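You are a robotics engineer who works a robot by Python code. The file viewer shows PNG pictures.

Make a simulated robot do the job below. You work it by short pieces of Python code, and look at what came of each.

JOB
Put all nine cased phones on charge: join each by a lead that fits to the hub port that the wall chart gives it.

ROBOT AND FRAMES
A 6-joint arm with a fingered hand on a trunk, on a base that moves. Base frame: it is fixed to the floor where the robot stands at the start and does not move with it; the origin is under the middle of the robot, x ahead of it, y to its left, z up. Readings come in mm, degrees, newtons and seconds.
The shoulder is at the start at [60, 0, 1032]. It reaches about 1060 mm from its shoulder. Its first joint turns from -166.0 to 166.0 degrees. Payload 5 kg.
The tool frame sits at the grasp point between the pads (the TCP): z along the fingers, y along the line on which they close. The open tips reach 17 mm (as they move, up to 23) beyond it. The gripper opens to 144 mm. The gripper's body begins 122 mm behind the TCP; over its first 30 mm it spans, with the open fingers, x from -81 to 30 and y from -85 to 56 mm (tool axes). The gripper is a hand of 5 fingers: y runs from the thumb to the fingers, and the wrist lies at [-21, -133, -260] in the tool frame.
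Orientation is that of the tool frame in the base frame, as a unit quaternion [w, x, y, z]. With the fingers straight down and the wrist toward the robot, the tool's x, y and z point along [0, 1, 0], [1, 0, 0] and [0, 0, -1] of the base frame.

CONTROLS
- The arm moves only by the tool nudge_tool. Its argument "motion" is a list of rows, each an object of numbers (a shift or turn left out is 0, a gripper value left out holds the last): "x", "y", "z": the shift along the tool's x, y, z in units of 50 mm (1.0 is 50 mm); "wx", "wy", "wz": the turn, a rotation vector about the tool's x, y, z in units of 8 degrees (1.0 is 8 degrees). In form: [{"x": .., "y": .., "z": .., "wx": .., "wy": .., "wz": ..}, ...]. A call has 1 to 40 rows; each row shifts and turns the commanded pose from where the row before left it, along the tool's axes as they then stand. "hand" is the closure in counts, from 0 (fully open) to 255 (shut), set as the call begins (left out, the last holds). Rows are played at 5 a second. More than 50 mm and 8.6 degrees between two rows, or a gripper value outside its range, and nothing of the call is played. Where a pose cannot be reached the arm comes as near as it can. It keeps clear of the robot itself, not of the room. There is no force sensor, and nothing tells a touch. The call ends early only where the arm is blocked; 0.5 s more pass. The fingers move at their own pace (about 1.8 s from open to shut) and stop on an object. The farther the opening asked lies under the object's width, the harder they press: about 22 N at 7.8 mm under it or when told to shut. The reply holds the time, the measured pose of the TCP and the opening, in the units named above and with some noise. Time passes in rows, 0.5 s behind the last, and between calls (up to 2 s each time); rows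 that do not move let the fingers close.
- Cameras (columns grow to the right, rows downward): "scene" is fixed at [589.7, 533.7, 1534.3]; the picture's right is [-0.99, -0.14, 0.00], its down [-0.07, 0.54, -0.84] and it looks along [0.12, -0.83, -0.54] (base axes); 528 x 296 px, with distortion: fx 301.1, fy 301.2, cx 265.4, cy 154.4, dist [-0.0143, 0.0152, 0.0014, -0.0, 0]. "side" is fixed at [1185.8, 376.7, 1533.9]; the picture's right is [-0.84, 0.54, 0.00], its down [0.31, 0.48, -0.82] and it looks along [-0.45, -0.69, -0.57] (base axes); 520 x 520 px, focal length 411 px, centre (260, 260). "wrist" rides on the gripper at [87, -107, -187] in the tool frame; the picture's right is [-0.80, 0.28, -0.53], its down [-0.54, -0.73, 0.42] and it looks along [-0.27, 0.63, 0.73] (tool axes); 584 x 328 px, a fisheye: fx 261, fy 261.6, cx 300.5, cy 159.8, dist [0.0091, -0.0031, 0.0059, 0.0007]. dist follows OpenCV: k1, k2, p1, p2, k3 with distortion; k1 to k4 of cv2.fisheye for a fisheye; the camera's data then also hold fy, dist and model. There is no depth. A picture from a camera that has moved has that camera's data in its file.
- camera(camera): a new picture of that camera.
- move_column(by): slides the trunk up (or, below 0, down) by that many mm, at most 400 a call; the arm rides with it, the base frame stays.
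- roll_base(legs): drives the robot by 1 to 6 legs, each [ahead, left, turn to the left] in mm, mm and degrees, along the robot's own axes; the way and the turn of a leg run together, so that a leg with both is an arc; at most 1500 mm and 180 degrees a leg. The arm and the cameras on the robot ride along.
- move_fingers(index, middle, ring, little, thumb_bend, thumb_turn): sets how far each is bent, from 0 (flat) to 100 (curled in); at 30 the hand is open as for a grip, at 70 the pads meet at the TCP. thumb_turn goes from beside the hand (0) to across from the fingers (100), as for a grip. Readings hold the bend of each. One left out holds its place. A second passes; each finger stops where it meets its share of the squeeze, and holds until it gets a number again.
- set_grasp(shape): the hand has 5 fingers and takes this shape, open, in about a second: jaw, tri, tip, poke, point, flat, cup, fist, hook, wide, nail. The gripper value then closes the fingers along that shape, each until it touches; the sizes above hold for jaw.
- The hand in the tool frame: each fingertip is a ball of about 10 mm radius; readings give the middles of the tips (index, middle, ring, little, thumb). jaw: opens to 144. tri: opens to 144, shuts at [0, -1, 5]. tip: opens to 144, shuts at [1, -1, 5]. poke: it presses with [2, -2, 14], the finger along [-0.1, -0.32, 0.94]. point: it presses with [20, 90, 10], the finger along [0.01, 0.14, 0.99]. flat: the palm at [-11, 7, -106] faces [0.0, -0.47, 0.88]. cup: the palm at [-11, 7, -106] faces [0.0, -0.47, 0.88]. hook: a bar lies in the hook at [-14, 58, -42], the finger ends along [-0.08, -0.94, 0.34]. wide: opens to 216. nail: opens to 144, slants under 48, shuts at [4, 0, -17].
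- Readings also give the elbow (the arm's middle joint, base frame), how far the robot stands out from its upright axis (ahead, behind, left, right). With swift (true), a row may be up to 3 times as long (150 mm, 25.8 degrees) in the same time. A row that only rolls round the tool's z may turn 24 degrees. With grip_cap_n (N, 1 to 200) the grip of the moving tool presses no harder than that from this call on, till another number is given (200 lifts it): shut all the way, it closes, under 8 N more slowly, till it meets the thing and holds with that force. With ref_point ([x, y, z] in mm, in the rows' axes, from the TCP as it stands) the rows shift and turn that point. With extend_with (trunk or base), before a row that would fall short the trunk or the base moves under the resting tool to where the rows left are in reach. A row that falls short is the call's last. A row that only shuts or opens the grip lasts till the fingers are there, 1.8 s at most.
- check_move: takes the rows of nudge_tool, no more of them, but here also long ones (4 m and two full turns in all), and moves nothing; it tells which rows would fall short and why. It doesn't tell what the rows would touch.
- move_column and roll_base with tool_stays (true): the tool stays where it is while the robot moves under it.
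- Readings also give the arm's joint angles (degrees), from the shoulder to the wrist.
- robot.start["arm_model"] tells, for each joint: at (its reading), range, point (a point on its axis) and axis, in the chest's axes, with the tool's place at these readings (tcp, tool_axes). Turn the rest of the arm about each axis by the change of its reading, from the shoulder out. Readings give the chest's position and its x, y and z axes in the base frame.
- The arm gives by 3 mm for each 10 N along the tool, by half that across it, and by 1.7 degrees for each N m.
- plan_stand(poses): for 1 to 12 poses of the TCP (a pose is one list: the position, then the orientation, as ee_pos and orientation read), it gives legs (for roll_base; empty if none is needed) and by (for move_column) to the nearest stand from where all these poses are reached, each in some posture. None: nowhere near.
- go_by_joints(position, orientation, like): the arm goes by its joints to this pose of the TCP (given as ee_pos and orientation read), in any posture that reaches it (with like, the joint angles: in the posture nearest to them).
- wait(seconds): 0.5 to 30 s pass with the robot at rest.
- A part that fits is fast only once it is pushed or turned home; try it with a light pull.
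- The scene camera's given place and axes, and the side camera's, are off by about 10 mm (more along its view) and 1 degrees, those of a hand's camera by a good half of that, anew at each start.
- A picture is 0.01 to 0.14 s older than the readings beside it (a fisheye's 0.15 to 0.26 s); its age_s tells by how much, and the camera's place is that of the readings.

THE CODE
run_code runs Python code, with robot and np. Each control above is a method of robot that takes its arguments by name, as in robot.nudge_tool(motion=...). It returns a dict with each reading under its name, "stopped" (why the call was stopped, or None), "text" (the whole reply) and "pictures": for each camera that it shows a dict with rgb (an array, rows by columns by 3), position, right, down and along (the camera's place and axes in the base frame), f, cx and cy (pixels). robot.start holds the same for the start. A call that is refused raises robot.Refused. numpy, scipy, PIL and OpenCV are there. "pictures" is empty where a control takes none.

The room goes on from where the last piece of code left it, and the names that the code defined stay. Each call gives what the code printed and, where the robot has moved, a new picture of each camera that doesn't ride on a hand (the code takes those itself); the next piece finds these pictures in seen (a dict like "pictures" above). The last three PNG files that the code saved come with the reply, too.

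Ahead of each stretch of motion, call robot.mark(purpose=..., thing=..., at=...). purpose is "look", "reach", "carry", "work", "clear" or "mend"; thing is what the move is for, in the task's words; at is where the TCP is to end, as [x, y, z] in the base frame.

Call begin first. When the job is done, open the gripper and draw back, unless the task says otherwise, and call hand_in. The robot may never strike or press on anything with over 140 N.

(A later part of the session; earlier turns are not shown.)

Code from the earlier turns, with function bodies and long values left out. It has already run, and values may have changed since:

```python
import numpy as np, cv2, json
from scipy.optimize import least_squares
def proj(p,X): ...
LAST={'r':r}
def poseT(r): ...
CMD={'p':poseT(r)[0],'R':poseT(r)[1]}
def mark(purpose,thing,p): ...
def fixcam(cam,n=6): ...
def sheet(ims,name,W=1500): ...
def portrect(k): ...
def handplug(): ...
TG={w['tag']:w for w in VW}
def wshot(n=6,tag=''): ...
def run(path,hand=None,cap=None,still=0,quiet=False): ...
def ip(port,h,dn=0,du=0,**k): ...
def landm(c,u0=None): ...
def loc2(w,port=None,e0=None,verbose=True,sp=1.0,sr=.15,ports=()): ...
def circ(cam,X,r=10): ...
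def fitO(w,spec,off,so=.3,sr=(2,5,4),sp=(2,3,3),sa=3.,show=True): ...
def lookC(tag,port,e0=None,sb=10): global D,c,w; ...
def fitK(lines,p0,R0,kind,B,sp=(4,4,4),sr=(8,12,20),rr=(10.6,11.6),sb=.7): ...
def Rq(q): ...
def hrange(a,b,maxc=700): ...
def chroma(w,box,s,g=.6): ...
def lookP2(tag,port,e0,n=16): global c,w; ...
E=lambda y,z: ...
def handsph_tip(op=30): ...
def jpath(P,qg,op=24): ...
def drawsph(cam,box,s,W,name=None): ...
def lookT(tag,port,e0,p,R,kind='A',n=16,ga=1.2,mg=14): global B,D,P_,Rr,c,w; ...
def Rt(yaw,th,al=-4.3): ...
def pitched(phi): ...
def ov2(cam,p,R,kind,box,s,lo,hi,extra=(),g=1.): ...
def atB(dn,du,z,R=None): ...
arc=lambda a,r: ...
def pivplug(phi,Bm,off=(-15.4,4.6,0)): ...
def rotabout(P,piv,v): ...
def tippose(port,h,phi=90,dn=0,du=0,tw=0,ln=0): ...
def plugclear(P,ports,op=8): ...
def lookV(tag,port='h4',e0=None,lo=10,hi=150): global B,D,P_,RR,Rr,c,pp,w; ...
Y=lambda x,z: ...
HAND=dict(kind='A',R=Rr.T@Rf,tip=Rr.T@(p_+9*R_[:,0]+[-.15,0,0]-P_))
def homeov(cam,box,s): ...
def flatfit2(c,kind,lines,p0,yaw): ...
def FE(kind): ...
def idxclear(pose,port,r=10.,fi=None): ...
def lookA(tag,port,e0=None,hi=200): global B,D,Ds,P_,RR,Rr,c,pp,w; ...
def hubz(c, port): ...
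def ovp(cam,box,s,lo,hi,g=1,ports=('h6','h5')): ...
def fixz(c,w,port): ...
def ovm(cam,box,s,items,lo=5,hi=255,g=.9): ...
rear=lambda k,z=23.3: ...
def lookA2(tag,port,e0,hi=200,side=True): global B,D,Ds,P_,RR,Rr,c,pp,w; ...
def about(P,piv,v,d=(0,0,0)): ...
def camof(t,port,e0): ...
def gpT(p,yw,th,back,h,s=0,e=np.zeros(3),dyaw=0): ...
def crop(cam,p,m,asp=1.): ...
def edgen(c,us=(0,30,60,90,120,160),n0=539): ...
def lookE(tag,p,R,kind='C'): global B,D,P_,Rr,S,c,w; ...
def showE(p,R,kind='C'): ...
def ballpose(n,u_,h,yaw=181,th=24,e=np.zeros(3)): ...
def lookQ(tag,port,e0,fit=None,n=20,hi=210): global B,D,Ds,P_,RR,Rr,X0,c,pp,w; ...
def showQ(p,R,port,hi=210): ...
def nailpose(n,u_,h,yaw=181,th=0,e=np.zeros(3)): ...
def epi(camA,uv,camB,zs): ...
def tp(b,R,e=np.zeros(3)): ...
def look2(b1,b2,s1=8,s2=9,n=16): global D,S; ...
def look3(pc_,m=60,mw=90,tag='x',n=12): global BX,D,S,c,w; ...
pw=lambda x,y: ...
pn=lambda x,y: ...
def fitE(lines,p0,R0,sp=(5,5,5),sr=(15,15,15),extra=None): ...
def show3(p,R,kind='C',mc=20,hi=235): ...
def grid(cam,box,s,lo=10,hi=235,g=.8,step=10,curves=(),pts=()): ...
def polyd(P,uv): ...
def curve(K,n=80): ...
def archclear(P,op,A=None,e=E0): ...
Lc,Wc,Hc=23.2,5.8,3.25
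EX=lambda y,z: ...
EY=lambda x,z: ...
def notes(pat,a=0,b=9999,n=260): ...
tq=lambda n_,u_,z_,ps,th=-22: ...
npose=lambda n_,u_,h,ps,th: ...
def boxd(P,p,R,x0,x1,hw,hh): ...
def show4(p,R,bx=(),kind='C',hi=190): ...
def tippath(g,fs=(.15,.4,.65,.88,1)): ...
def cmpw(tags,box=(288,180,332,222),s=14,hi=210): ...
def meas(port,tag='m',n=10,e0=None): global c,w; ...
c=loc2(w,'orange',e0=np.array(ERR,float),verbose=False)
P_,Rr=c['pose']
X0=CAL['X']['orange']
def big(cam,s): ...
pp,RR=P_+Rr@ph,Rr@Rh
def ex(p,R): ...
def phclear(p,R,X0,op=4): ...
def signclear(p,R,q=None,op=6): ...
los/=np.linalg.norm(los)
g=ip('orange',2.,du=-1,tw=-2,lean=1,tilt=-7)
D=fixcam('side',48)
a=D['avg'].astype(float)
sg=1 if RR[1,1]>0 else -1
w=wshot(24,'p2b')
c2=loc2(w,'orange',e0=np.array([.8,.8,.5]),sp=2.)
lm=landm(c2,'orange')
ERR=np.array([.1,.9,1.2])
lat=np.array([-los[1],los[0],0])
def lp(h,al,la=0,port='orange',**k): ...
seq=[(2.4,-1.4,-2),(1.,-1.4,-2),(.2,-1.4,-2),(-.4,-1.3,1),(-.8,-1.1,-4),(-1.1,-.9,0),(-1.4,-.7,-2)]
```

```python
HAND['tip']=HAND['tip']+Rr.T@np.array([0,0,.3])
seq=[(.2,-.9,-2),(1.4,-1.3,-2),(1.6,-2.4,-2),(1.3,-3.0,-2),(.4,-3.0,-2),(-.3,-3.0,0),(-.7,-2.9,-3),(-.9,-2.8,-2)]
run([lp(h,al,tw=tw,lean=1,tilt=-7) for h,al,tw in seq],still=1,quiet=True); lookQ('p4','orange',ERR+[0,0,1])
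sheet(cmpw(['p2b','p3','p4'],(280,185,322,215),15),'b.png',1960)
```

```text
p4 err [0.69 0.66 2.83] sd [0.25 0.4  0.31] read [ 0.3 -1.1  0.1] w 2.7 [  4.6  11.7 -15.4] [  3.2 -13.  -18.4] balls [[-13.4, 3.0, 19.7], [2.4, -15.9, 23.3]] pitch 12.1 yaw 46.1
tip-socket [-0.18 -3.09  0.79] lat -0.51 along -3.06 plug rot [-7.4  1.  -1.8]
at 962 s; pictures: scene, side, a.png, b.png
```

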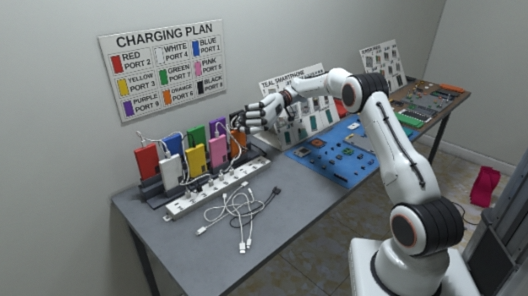

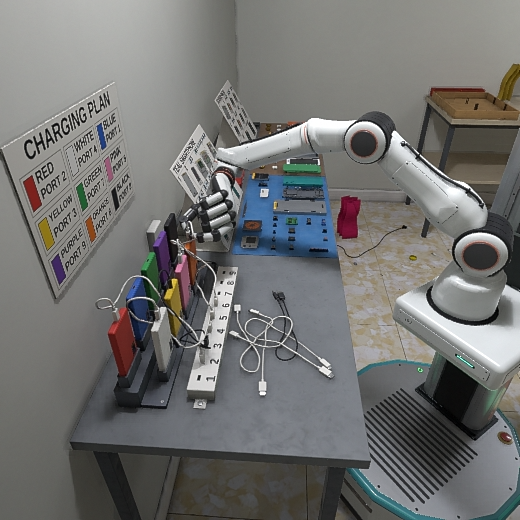

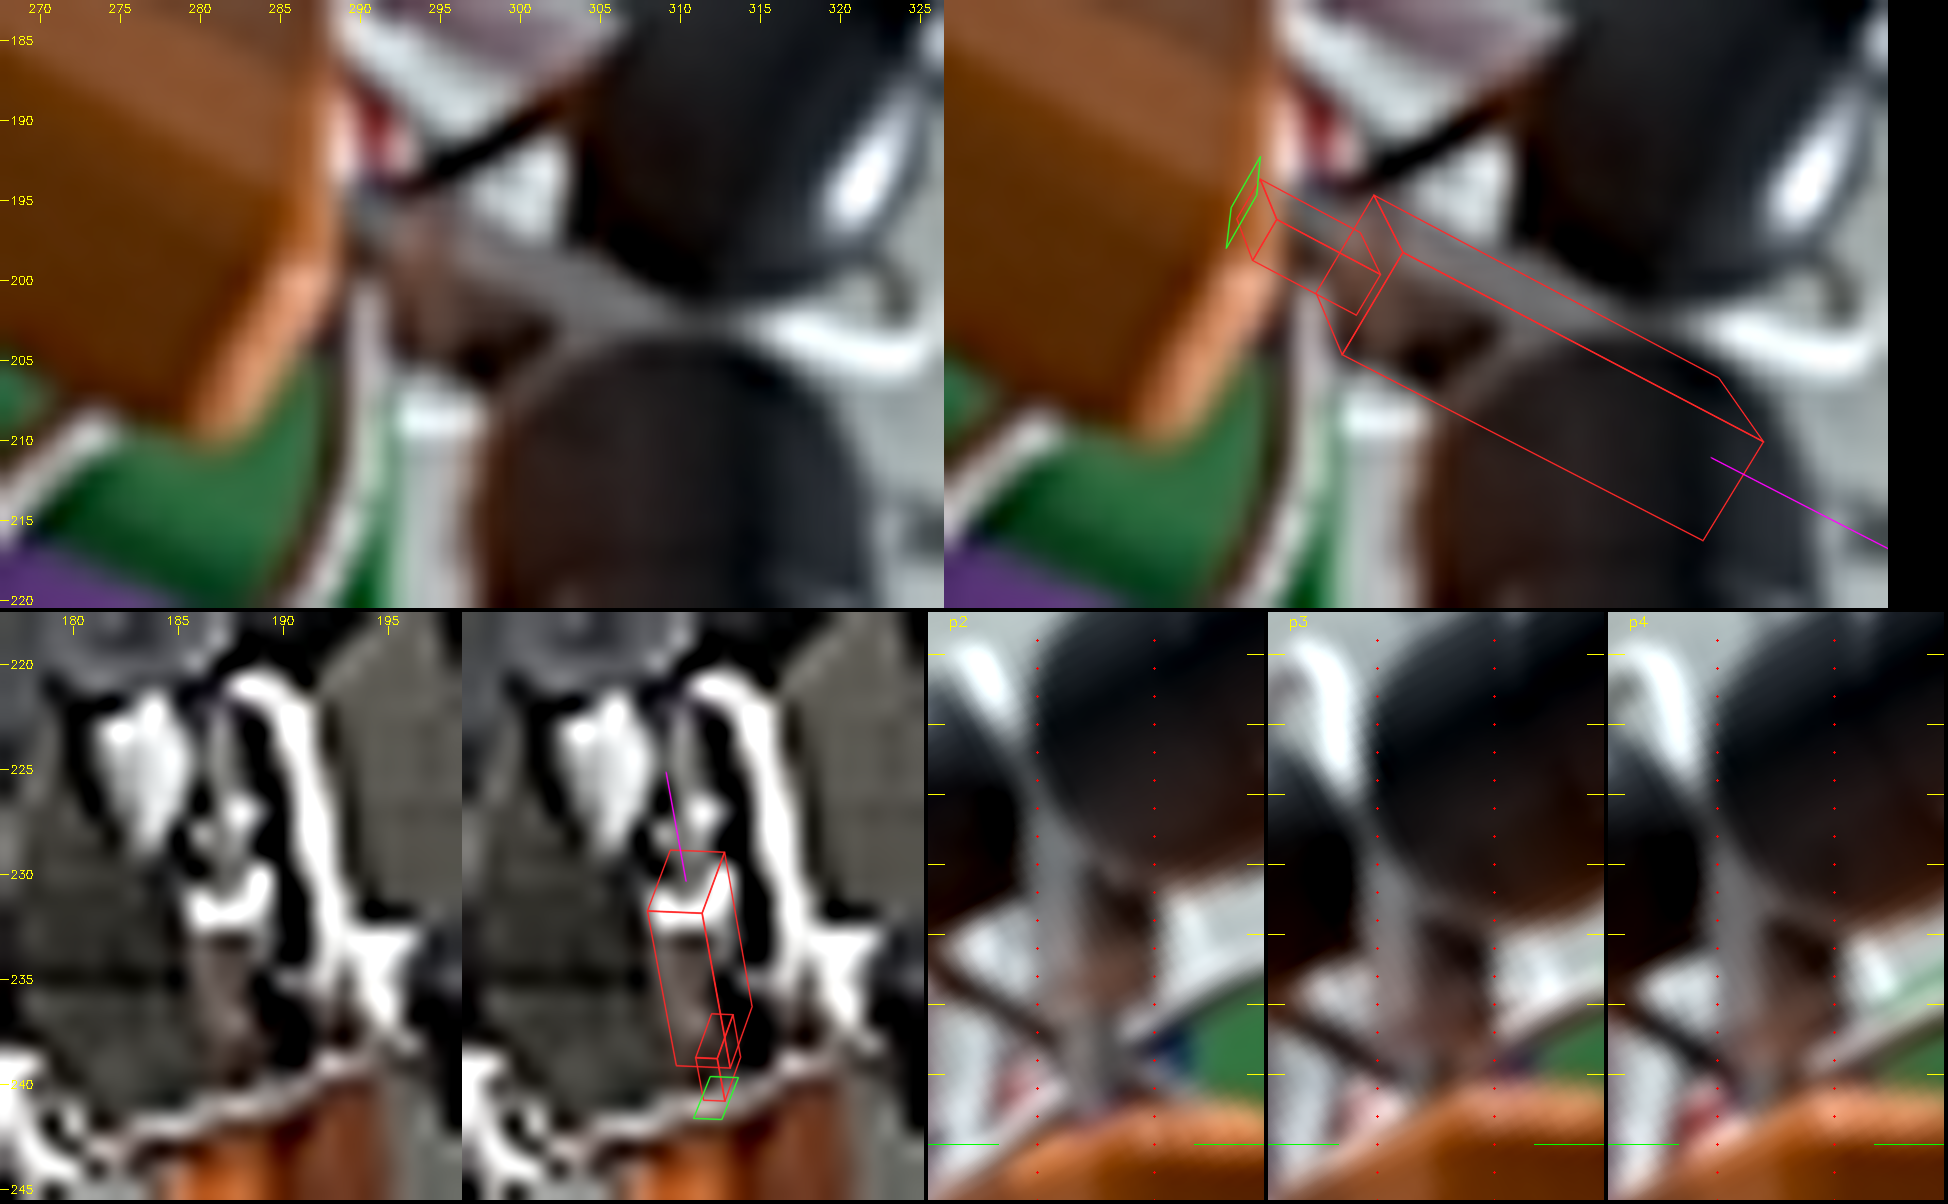

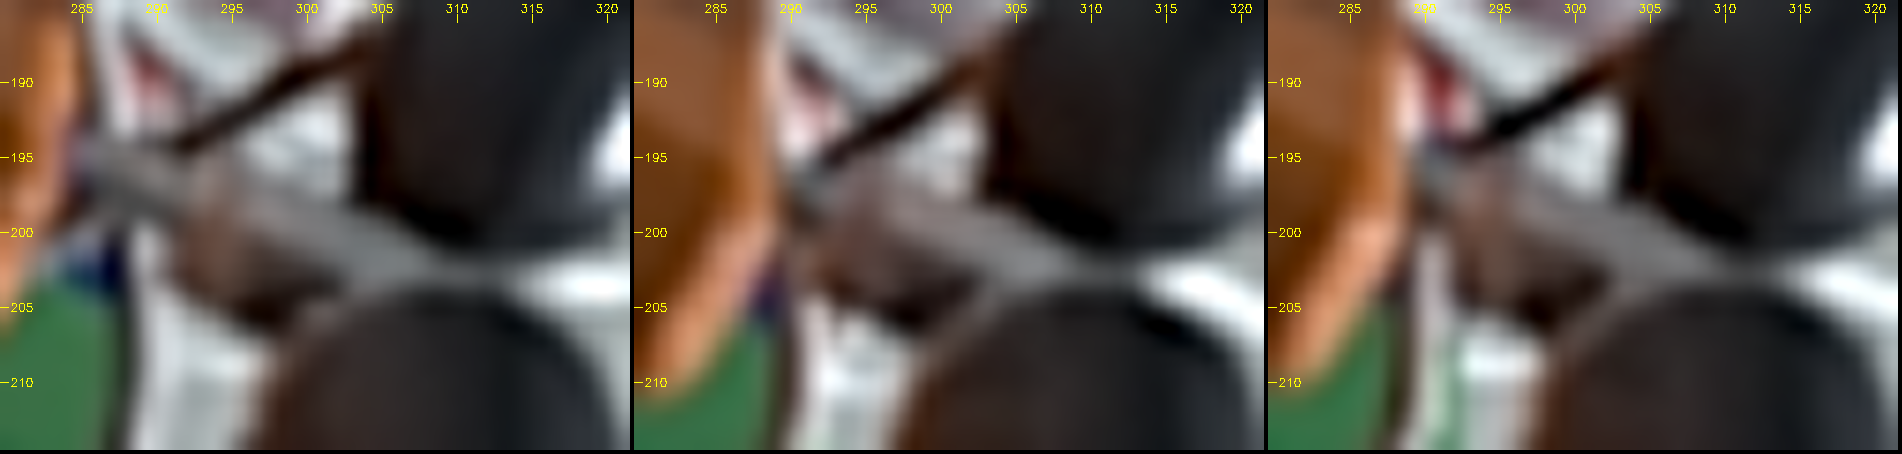

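```python
import linecache,re
def trk(a,b,box,t0=(0,0)):
    f=lambda w_:cv2.GaussianBlur(w_['avg'].astype(np.float32),(0,0),.6)
    A_,B_=f(a),f(b); x0,y0,x1,y1=box; yy,xx=np.mgrid[y0:y1,x0:x1].astype(np.float32); T_=A_[y0:y1,x0:x1]
    def res(v): 
        I=np.stack([ndi.map_coordinates(B_[...,k],[yy+v[1],xx+v[0]],order=3,prefilter=False) for k in range(3)],-1); return ((I*v[2]-T_)/6).ravel()
    return least_squares(res,[t0[0]+1e-2,t0[1]+1e-2,1],loss='soft_l1').x[:2]
from scipy import ndimage as ndi
zi=np.array([.9,.44]); li=np.array([.44,-.9]); REF=TG['p4']; PB=(276,196,288,213); KB=(292,197,303,207)
def rel(tag):
    w_=wshot(8,tag); a=trk(REF,w_,PB); b=trk(REF,w_,KB); return np.array([-a@zi/1.33,-a@li/1.33,b@zi/1.13,b@li/1.13])
for t in('p2b','p3'): a=trk(REF,TG[t],PB,(-5,-2) if t=='p2b' else (0,1)); b=trk(REF,TG[t],KB); print(t,np.array([-a@zi/1.33,-a@li/1.33,b@zi/1.13,b@li/1.13]).round(2))
for i,la in enumerate([0,.45,.9,1.35]):
    run([lp(-1.2,-2.8,la,tw=tw,lean=1,tilt=-7) for tw in(2,-6,-2)],still=0,quiet=True); o=rel('s%d'%i); print(la,'hand dz,dlat; plug dz,dlat',o.round(2),'tip',(o[:2]+o[2:]).round(2))
    if o[0]+o[2]<-.6: print('dip'); break
lookQ('p5','orange',ERR+[0,0,1])
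```

```text
p2b [ 3.96  0.3   0.01 -0.02]
p3 [-0.36  0.65 -0.03  0.03]
0 hand dz,dlat; plug dz,dlat [-0.57  0.43  0.01  0.05] tip [-0.56  0.48]
0.45 hand dz,dlat; plug dz,dlat [-0.2   0.1   0.06  0.02] tip [-0.14  0.12]
0.9 hand dz,dlat; plug dz,dlat [-0.22  0.56  0.03 -0.08] tip [-0.19  0.48]
1.35 hand dz,dlat; plug dz,dlat [-0.41  0.54  0.05 -0.  ] tip [-0.36  0.54]
p5 err [1.36 1.32 3.06] sd [0.25 0.4  0.31] read [1.6 0.6 0.6] w 2.9 [  4.9  12.8 -14.3] [  3.2 -13.  -18.4] balls [[-14.1, 5.6, 19.1], [1.7, -14.8, 23.2]] pitch 12.1 yaw 45.9
tip-socket [-0.89 -1.98  0.72] lat 0.42 along -2.13 plug rot [-7.3  1.2 -2. ]
at 966 s; pictures: scene, side, a.png
```

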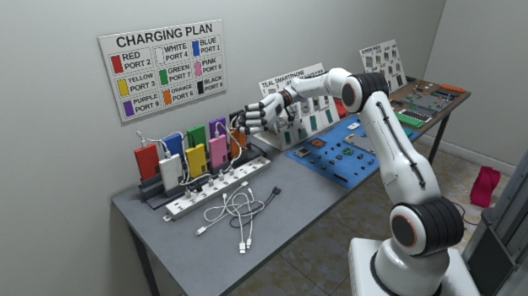

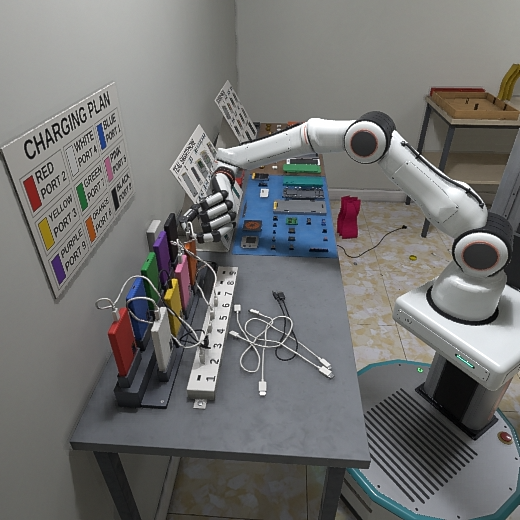

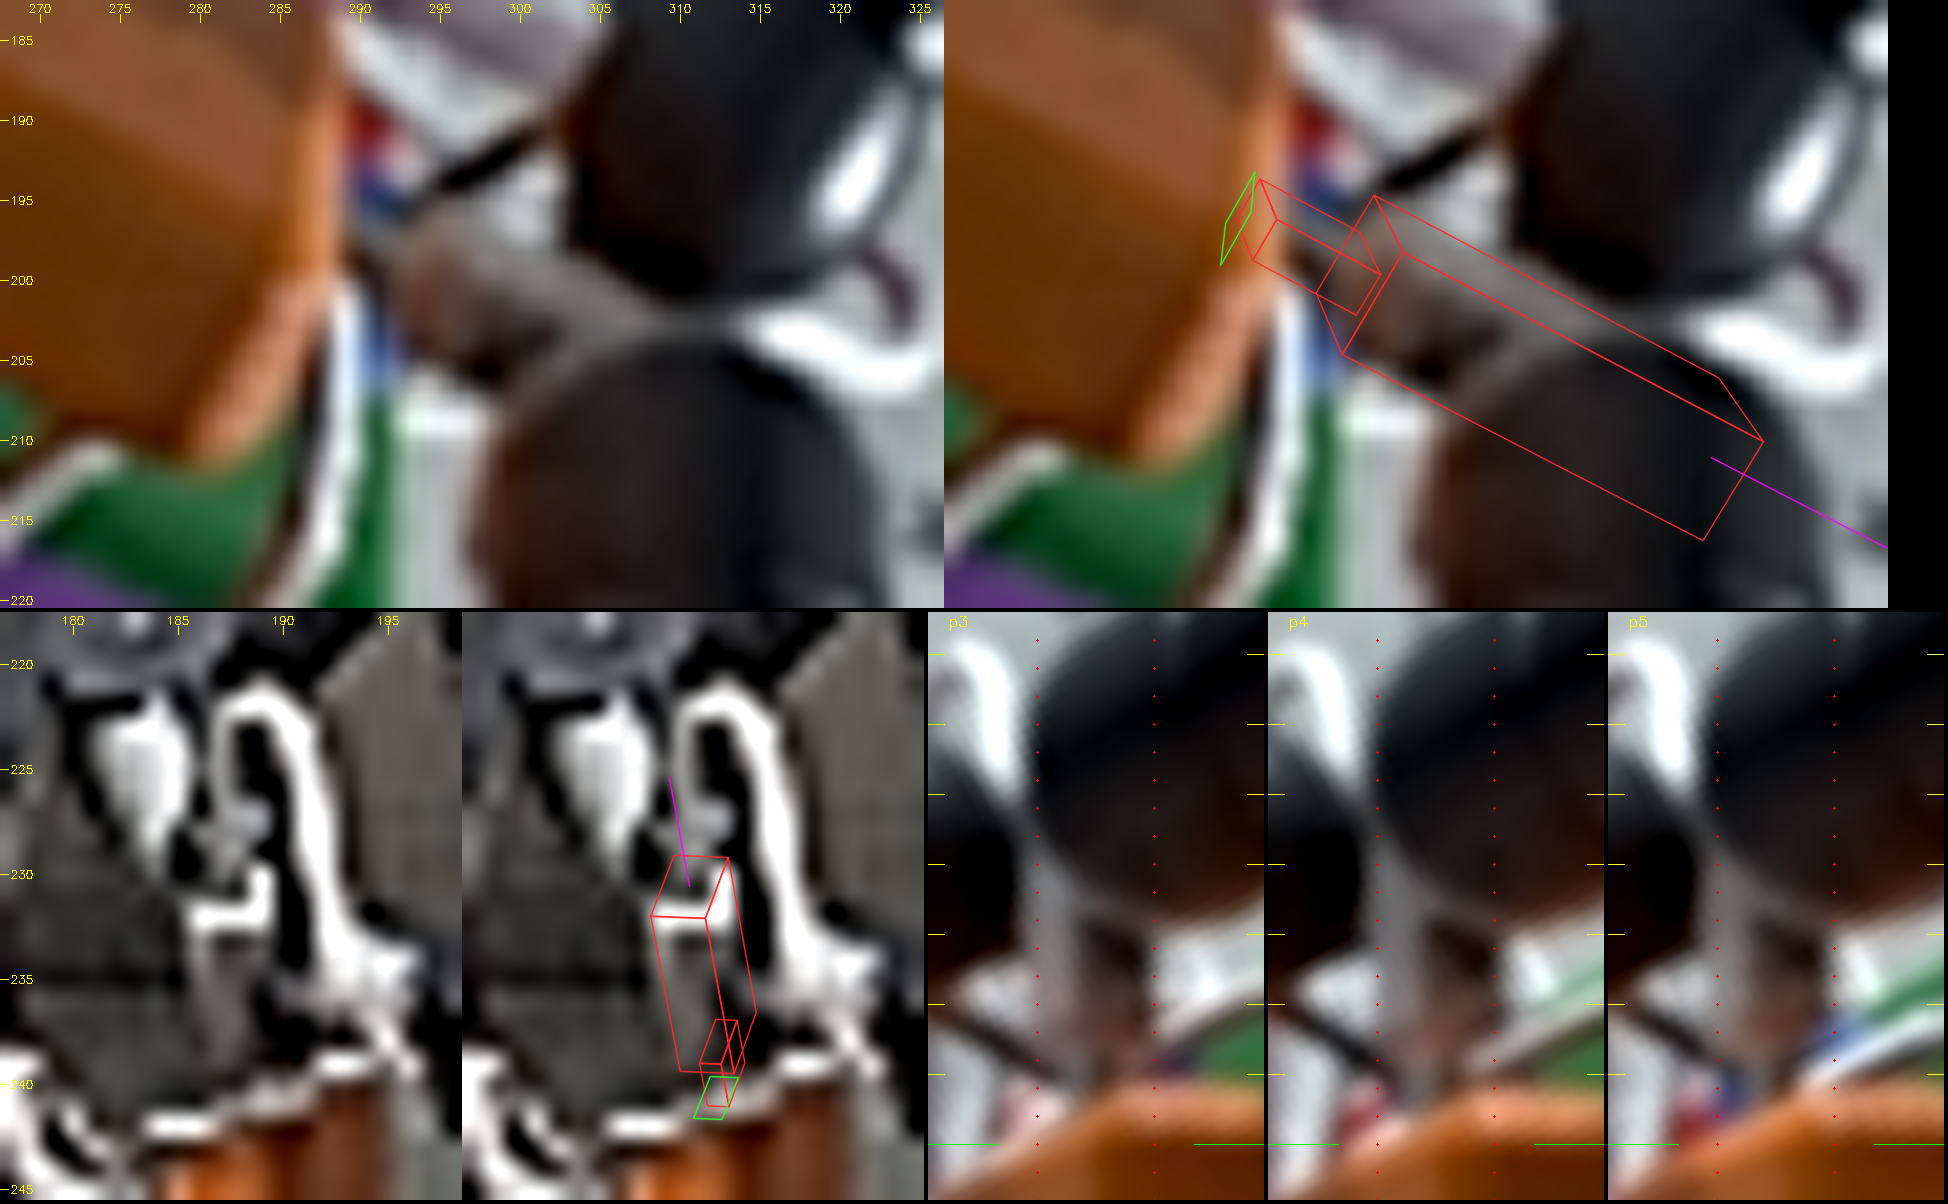

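```python
KB=(292,196,299,204)
for i,al in enumerate([-1.6,-.6,.4,1.4,2.4]):
    run([lp(-1.3,al,.25,tw=tw,lean=1,tilt=-7) for tw in(2,-6,-2)],still=0,quiet=True); o=rel('t%d'%i); print(al,'hand dz,dlat; plug dz,dlat',o.round(2),'tip',(o[:2]+o[2:]).round(2),'read',(poseT(LAST['r'])[0]-CMD['p']).round(1))
    if o[0]+o[2]<-1.1: print('dip'); break
lookQ('p6','orange',ERR+[0,0,1])
sheet(cmpw(['p4','p5','p6'],(280,185,322,215),15),'b.png',1960)
```

```text
-1.6 hand dz,dlat; plug dz,dlat [-0.38  0.6   0.01  0.02] tip [-0.37  0.62] read [0.3 0.9 1. ]
-0.6 hand dz,dlat; plug dz,dlat [-0.41  0.75  0.02  0.01] tip [-0.4   0.76] read [1.  0.1 0.9]
0.4 hand dz,dlat; plug dz,dlat [-0.45  0.76  0.29  0.25] tip [-0.16  1.02] read [ 0.8 -0.5 -0.3]
1.4 hand dz,dlat; plug dz,dlat [-0.97  1.04  0.11  0.09] tip [-0.86  1.13] read [ 1.6  1.  -0. ]
2.4 hand dz,dlat; plug dz,dlat [-1.08  1.89  0.85  0.4 ] tip [-0.24  2.29] read [ 0.8 -0.3  1.7]
p6 err [0.44 2.68 3.96] sd [0.26 0.38 0.27] read [ 0.8 -0.3  1.7] w 2.7 [  5.4  12.1 -15.3] [  3.2 -13.  -18.4] balls [[-12.8, 10.5, 19.6], [3.1, -8.8, 23.9]] pitch 12.0 yaw 45.4
tip-socket [0.65 4.16 1.5 ] lat 0.36 along 4.19 plug rot [-7.1  1.2 -2.5]
at 971 s; pictures: scene, side, a.png, b.png
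```

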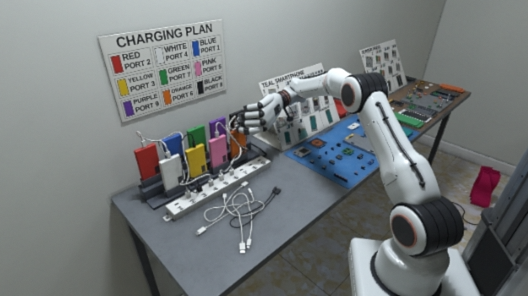

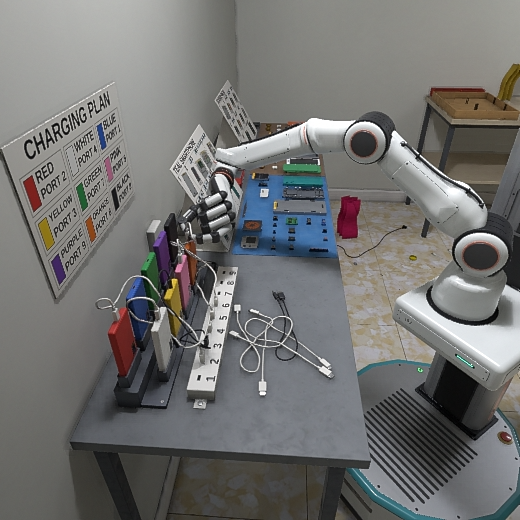

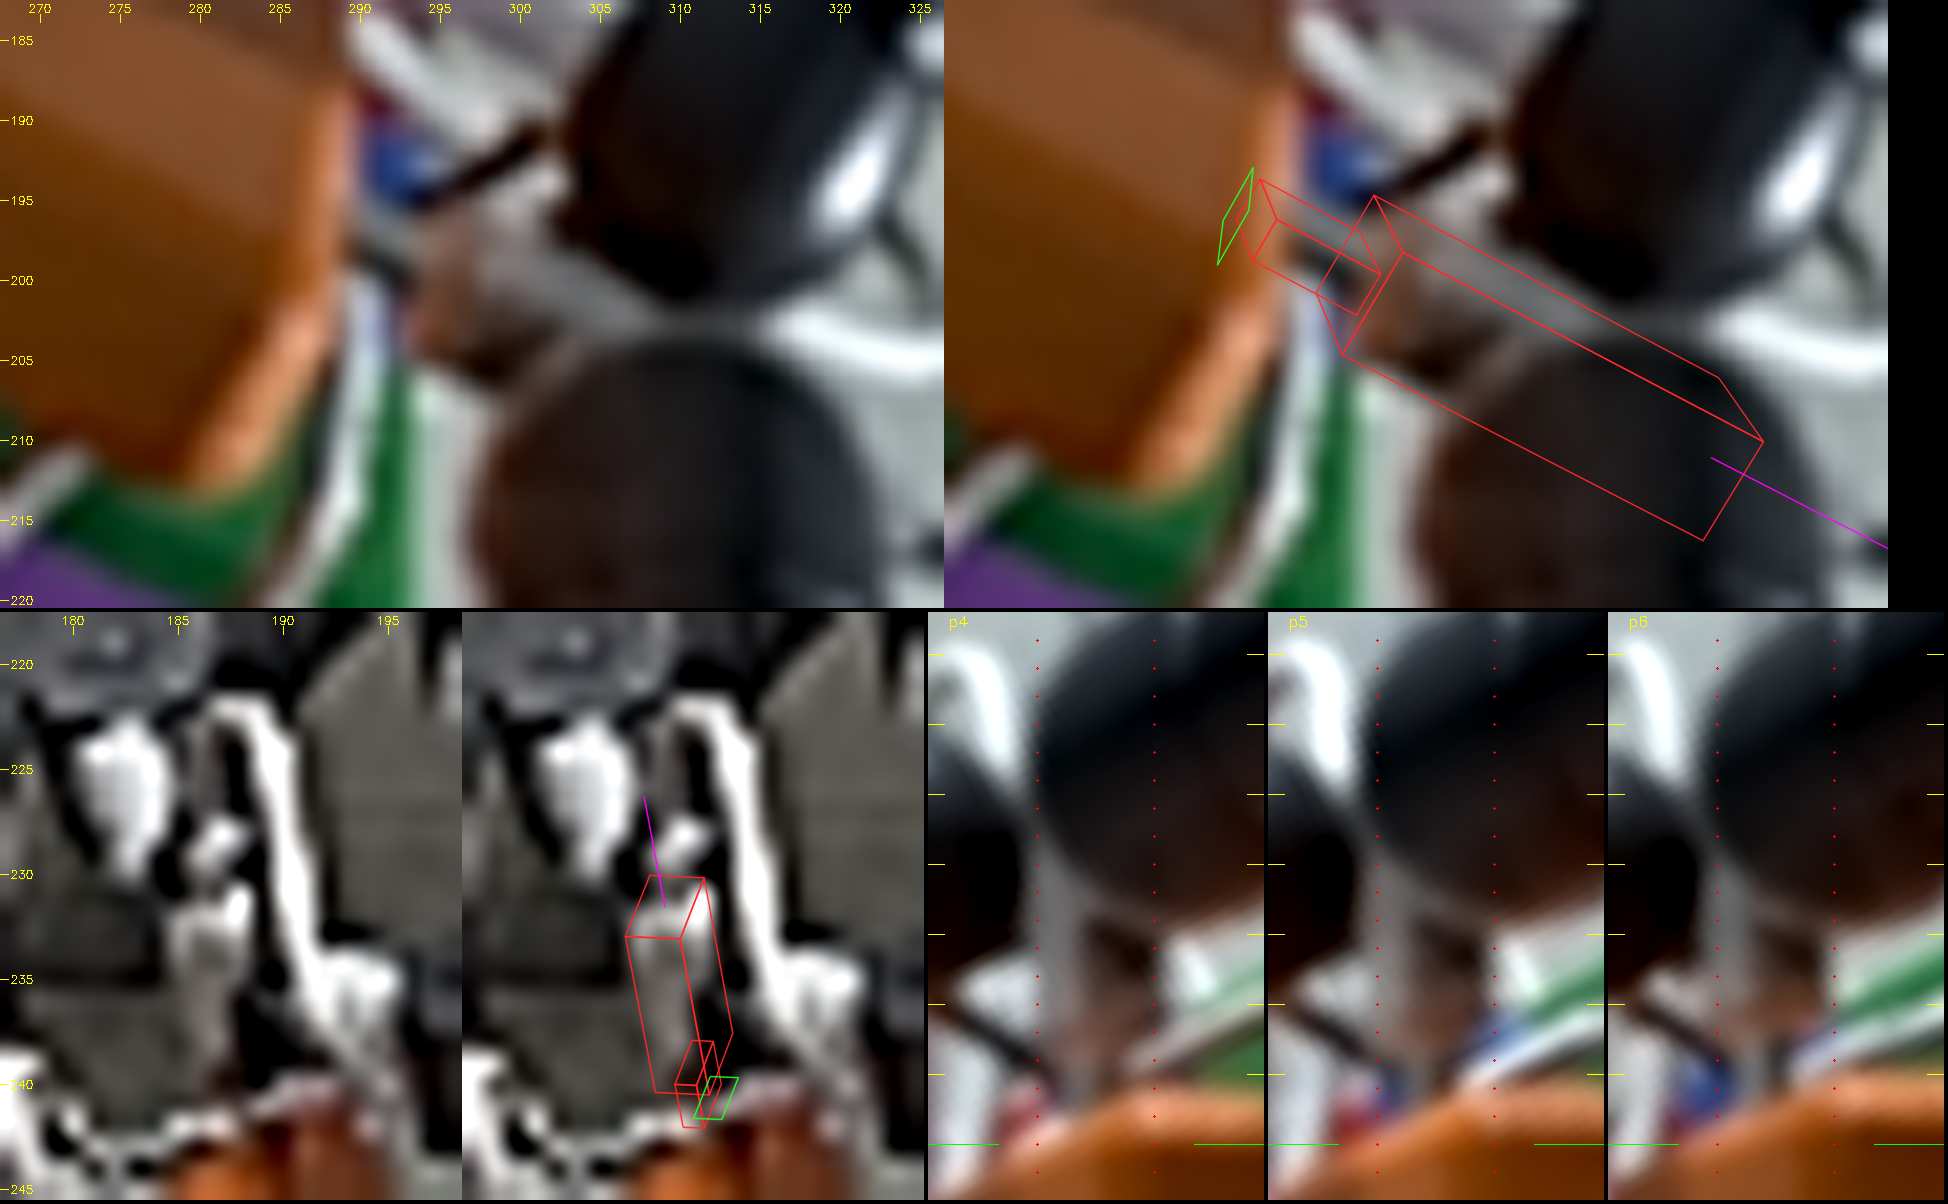

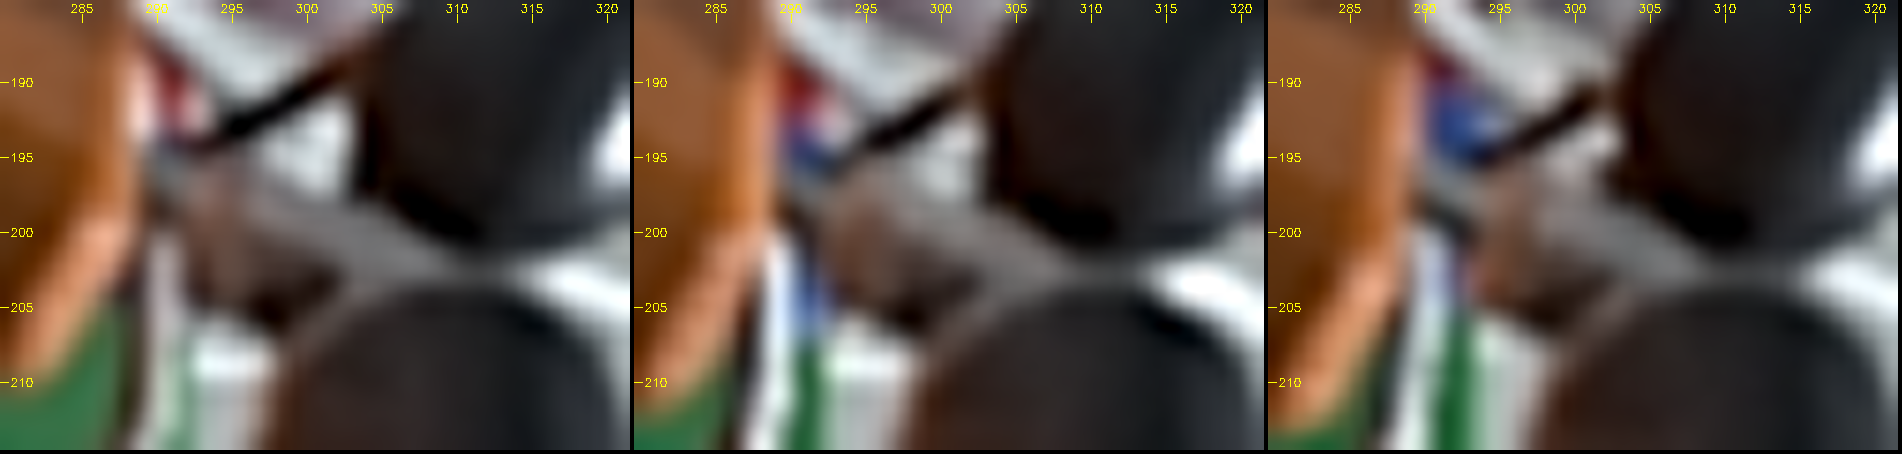

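```python
seq=[(1.,2.,-7),(2.5,1.,-8),(3.,-.3,-9),(3.,-1.2,-10),(2.6,-1.2,-10)]
run([lp(h,al,0,tw=-2,lean=1,tilt=t) for h,al,t in seq],still=1,quiet=True); lookQ('p7','orange',ERR+[0,0,0])
sheet(cmpw(['p2b','p6','p7'],(280,185,322,215),15)+[grid(D,(160,215,215,265),12,step=5)],'b.png',1960)
```

```text
p7 err [0.37 1.32 1.2 ] sd [0.24 0.4  0.24] read [ 1.3  0.2 -1.1] w 2.7 [  5.4  12.1 -15.3] [  3.2 -13.  -18.4] balls [[-13.6, 6.2, 20.4], [2.7, -12.5, 25.8]] pitch 14.2 yaw 46.7
tip-socket [ 0.03 -0.91  2.66] lat -0.23 along -0.88 plug rot [-10.3   0.9  -1.5]
at 973 s; pictures: scene, side, a.png, b.png
```

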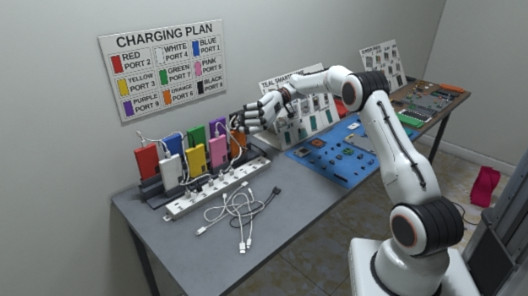

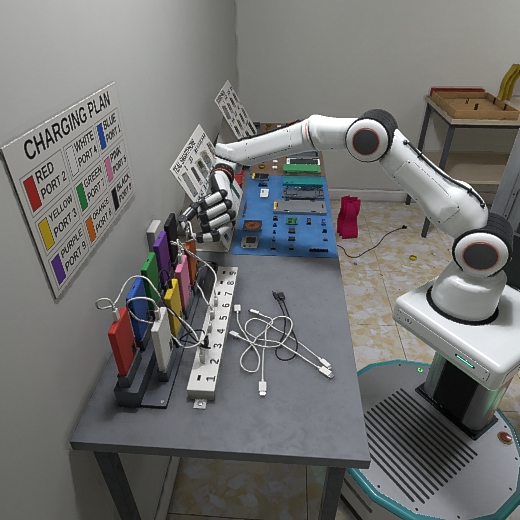

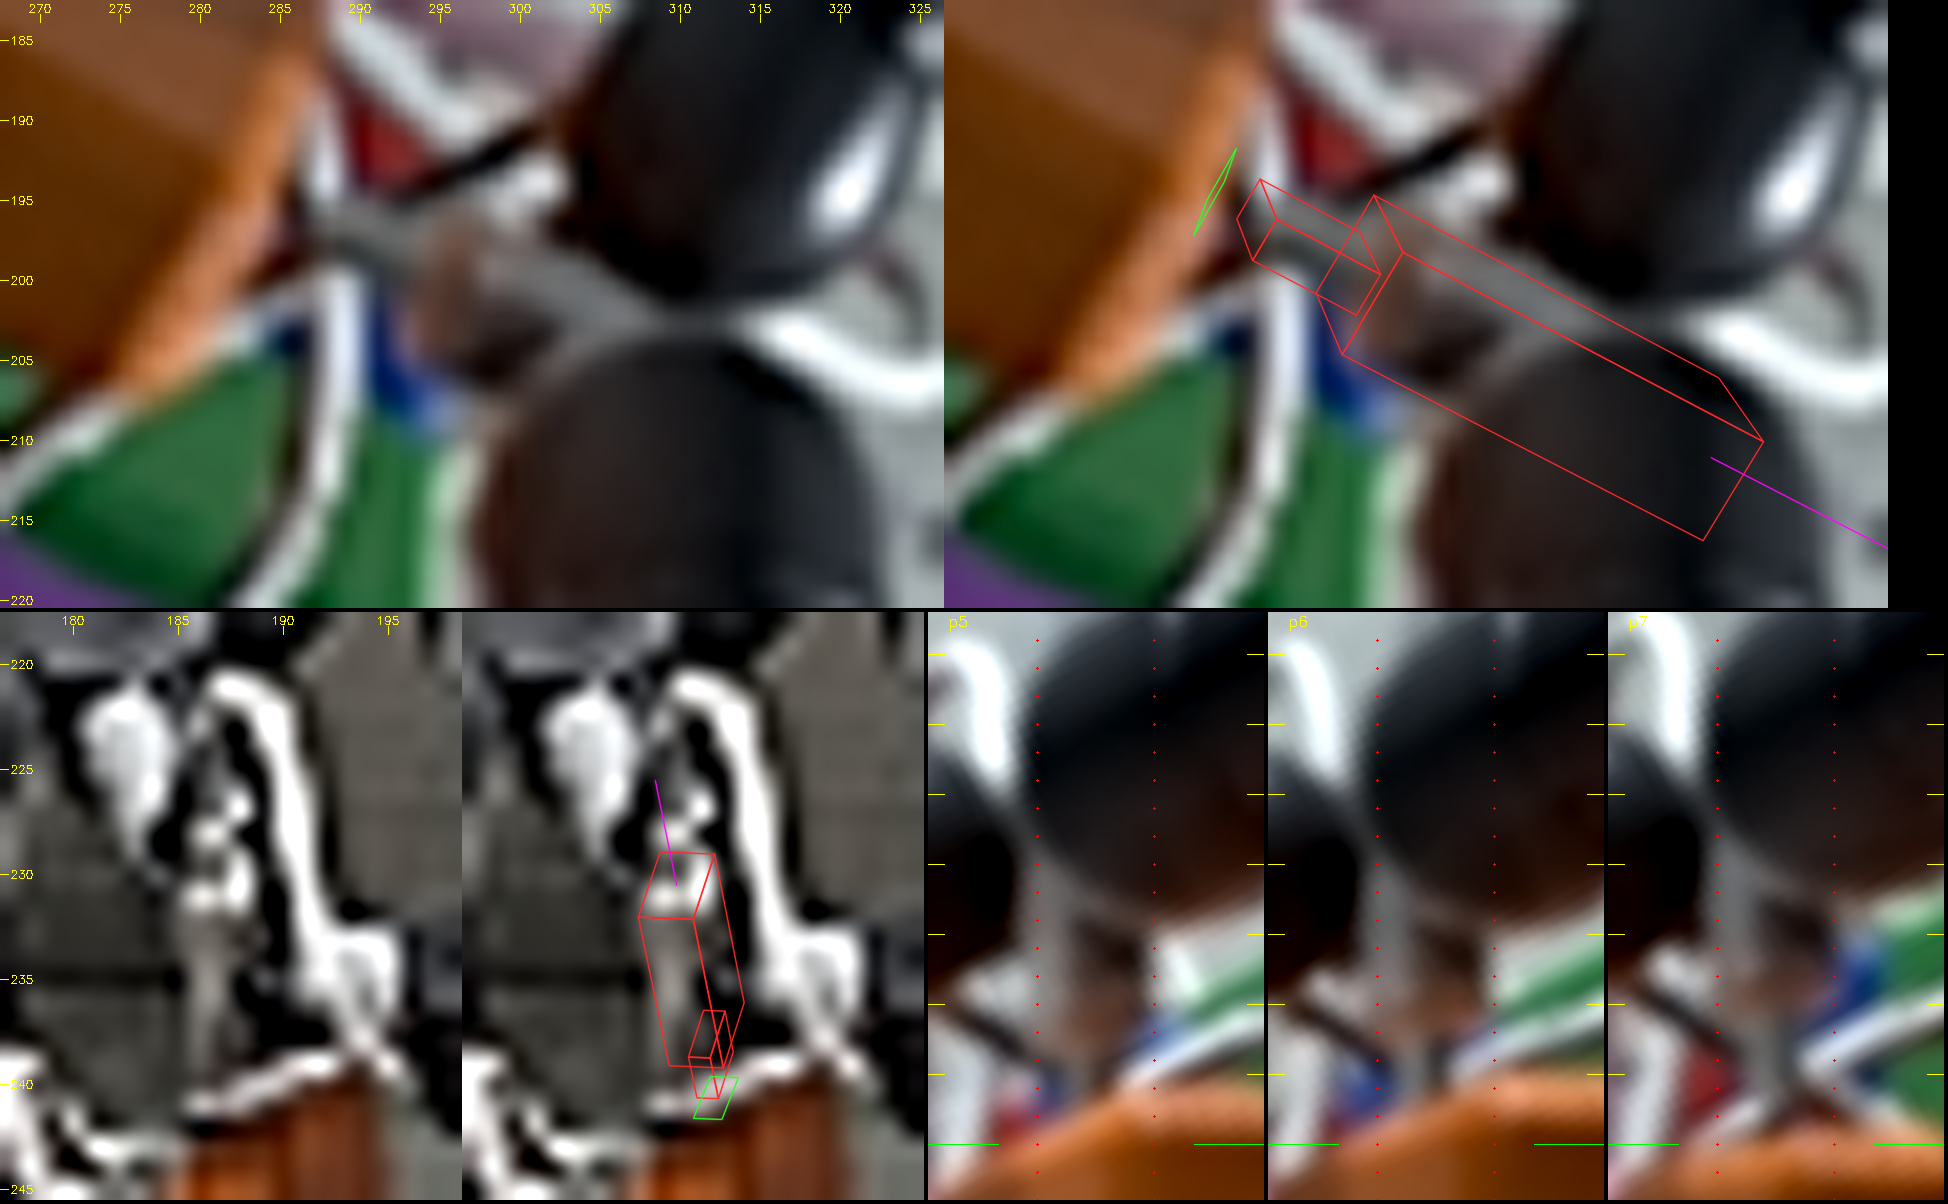

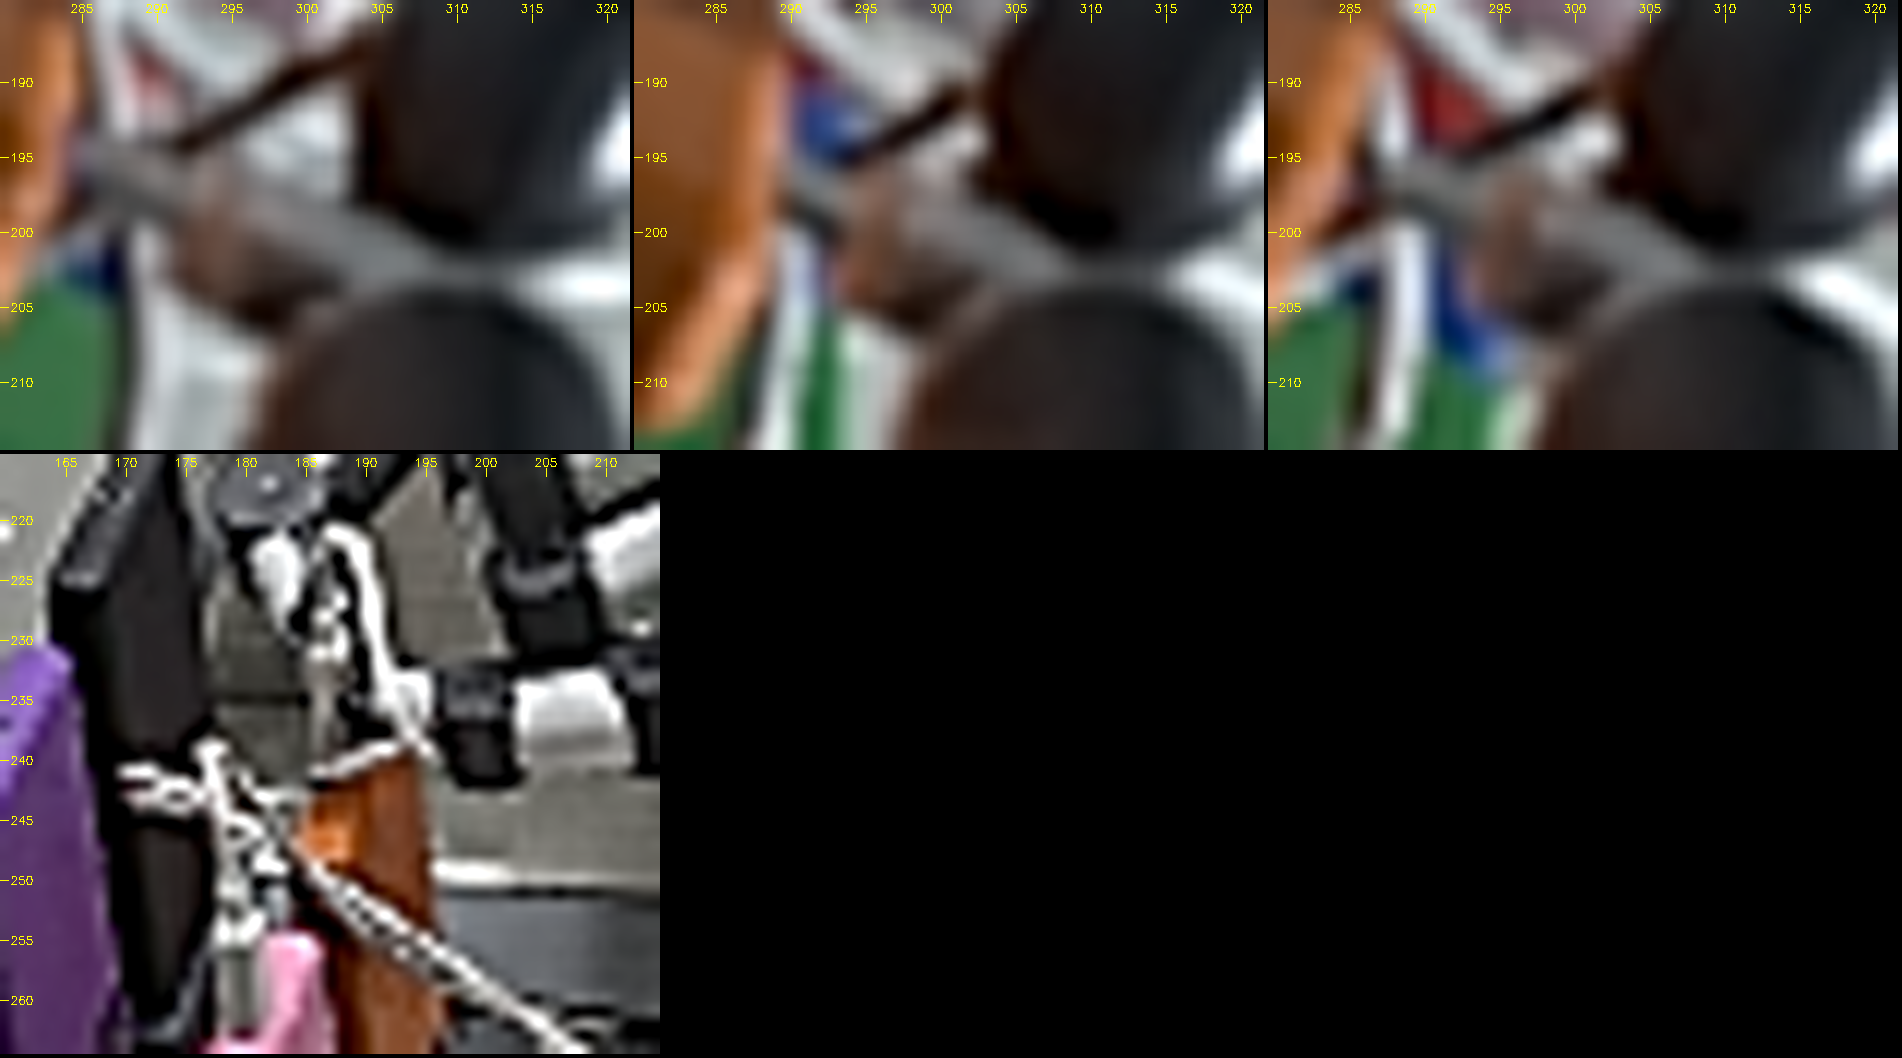

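```python
HAND['tip']=HAND['tip']-HAND['R'][:,0]*1.7; ph,Rh=handplug(); pp,RR=P_+Rr@ph,Rr@Rh
D=fixcam('side',48); S=fixcam('scene',48); a=D['avg'].astype(float)
print('cols',list(range(182,193)))
for v in range(227,245): print(v,a[v,182:193].mean(1).round(0).astype(int),(a[v,182:193,0]-a[v,182:193,2]).round(0).astype(int))
print('scene d/dn,du,dz',[(proj(S,X0+d)-proj(S,X0)).round(2) for d in np.eye(3)])
def raw(cam,box,s,lo,hi,g=1.,curves=()):
    im=np.clip((cam['avg'][box[1]:box[3],box[0]:box[2]]-lo)/(hi-lo),0,1)**g*255; return cv2.resize(im.astype(np.uint8),None,fx=s,fy=s,interpolation=cv2.INTER_LANCZOS4)
sheet([ov2(c,pp,RR,'C',(282,188,312,212),30,20,150,[portrect('orange')],g=.9),raw(D,(180,222,196,246),24,20,130),ov2(S,pp,RR,'C',(226,114,246,136),26,10,200,[portrect('orange')],g=.7)],'a.png',1960)
```

```text
cols [182, 183, 184, 185, 186, 187, 188, 189, 190, 191, 192]
227 [101 155 122  37  72 107 186  73 230 187  70] [ 1 -1 -2  0  1  0 -1  0  2  4  6]
228 [ 78 115  41  35 128 162  67  41 195 224  64] [2 0 0 1 3 2 0 0 2 3 5]
229 [ 55  90  38  26  94 108 132  40 156 250  65] [3 1 0 2 4 3 1 1 1 2 4]
230 [ 59  49  74  56  90 105 227  78 110 255  76] [4 2 1 2 4 4 2 1 1 1 4]
231 [ 48  45  42  86 167 157 240  66  67 240 111] [4 3 2 3 5 5 4 3 2 2 3]
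232 [ 47  43  46  79 109  98 102  57  57 220 158] [5 4 3 5 7 8 6 4 2 2 1]
233 [ 44  42  41  71  90  86  60  68  46 170 217] [5 4 4 6 8 9 7 4 2 1 0]
234 [ 40  42  42  57  95  89  66  45  38 142 227] [5 4 5 6 9 9 6 3 0 0 0]
235 [ 31  29  33  29  96  91  30  68  66 142 196] [5 5 5 7 8 8 5 1 0 0 0]
236 [ 48  46  54  47  96  89  26  25  42  97 128] [5 5 5 6 7 7 5 2 0 1 2]
237 [52 49 57 53 86 67 53 25 17 42 70] [6 6 6 6 7 7 5 4 3 4 4]
238 [58 57 60 55 82 55 57 28 26 42 60] [6 6 6 6 7 7 7 7 7 7 8]
239 [ 67  62  57  58  75  58  53  57 112 167 178] [ 7  7  6  7  9 10  9 10 11 13 16]
240 [ 67  65  57  59  72  73 119 145 130  86  76] [ 6  6  6  7 10 12 11 12 19 27 34]
241 [ 66  68  66  73 125 112 118  77  61  60  57] [ 6  6  6  7 12 16 18 23 36 49 55]
242 [69 87 87 62 34 36 45 43 44 63 61] [ 6  6  7 11 21 31 37 45 57 67 67]
243 [176 145 122 107  61  55  50  52  47  65  64] [ 6  7 11 22 39 52 59 65 71 73 69]
244 [127  75  79  92  55  57  56  58  50  62  62] [ 7  9 19 40 61 74 78 78 76 72 67]
scene d/dn,du,dz [array([[-0.17, -0.09]]), array([[-0.21,  0.09]]), array([[-0.01, -0.24]])]
at 973 s; pictures: a.png
```

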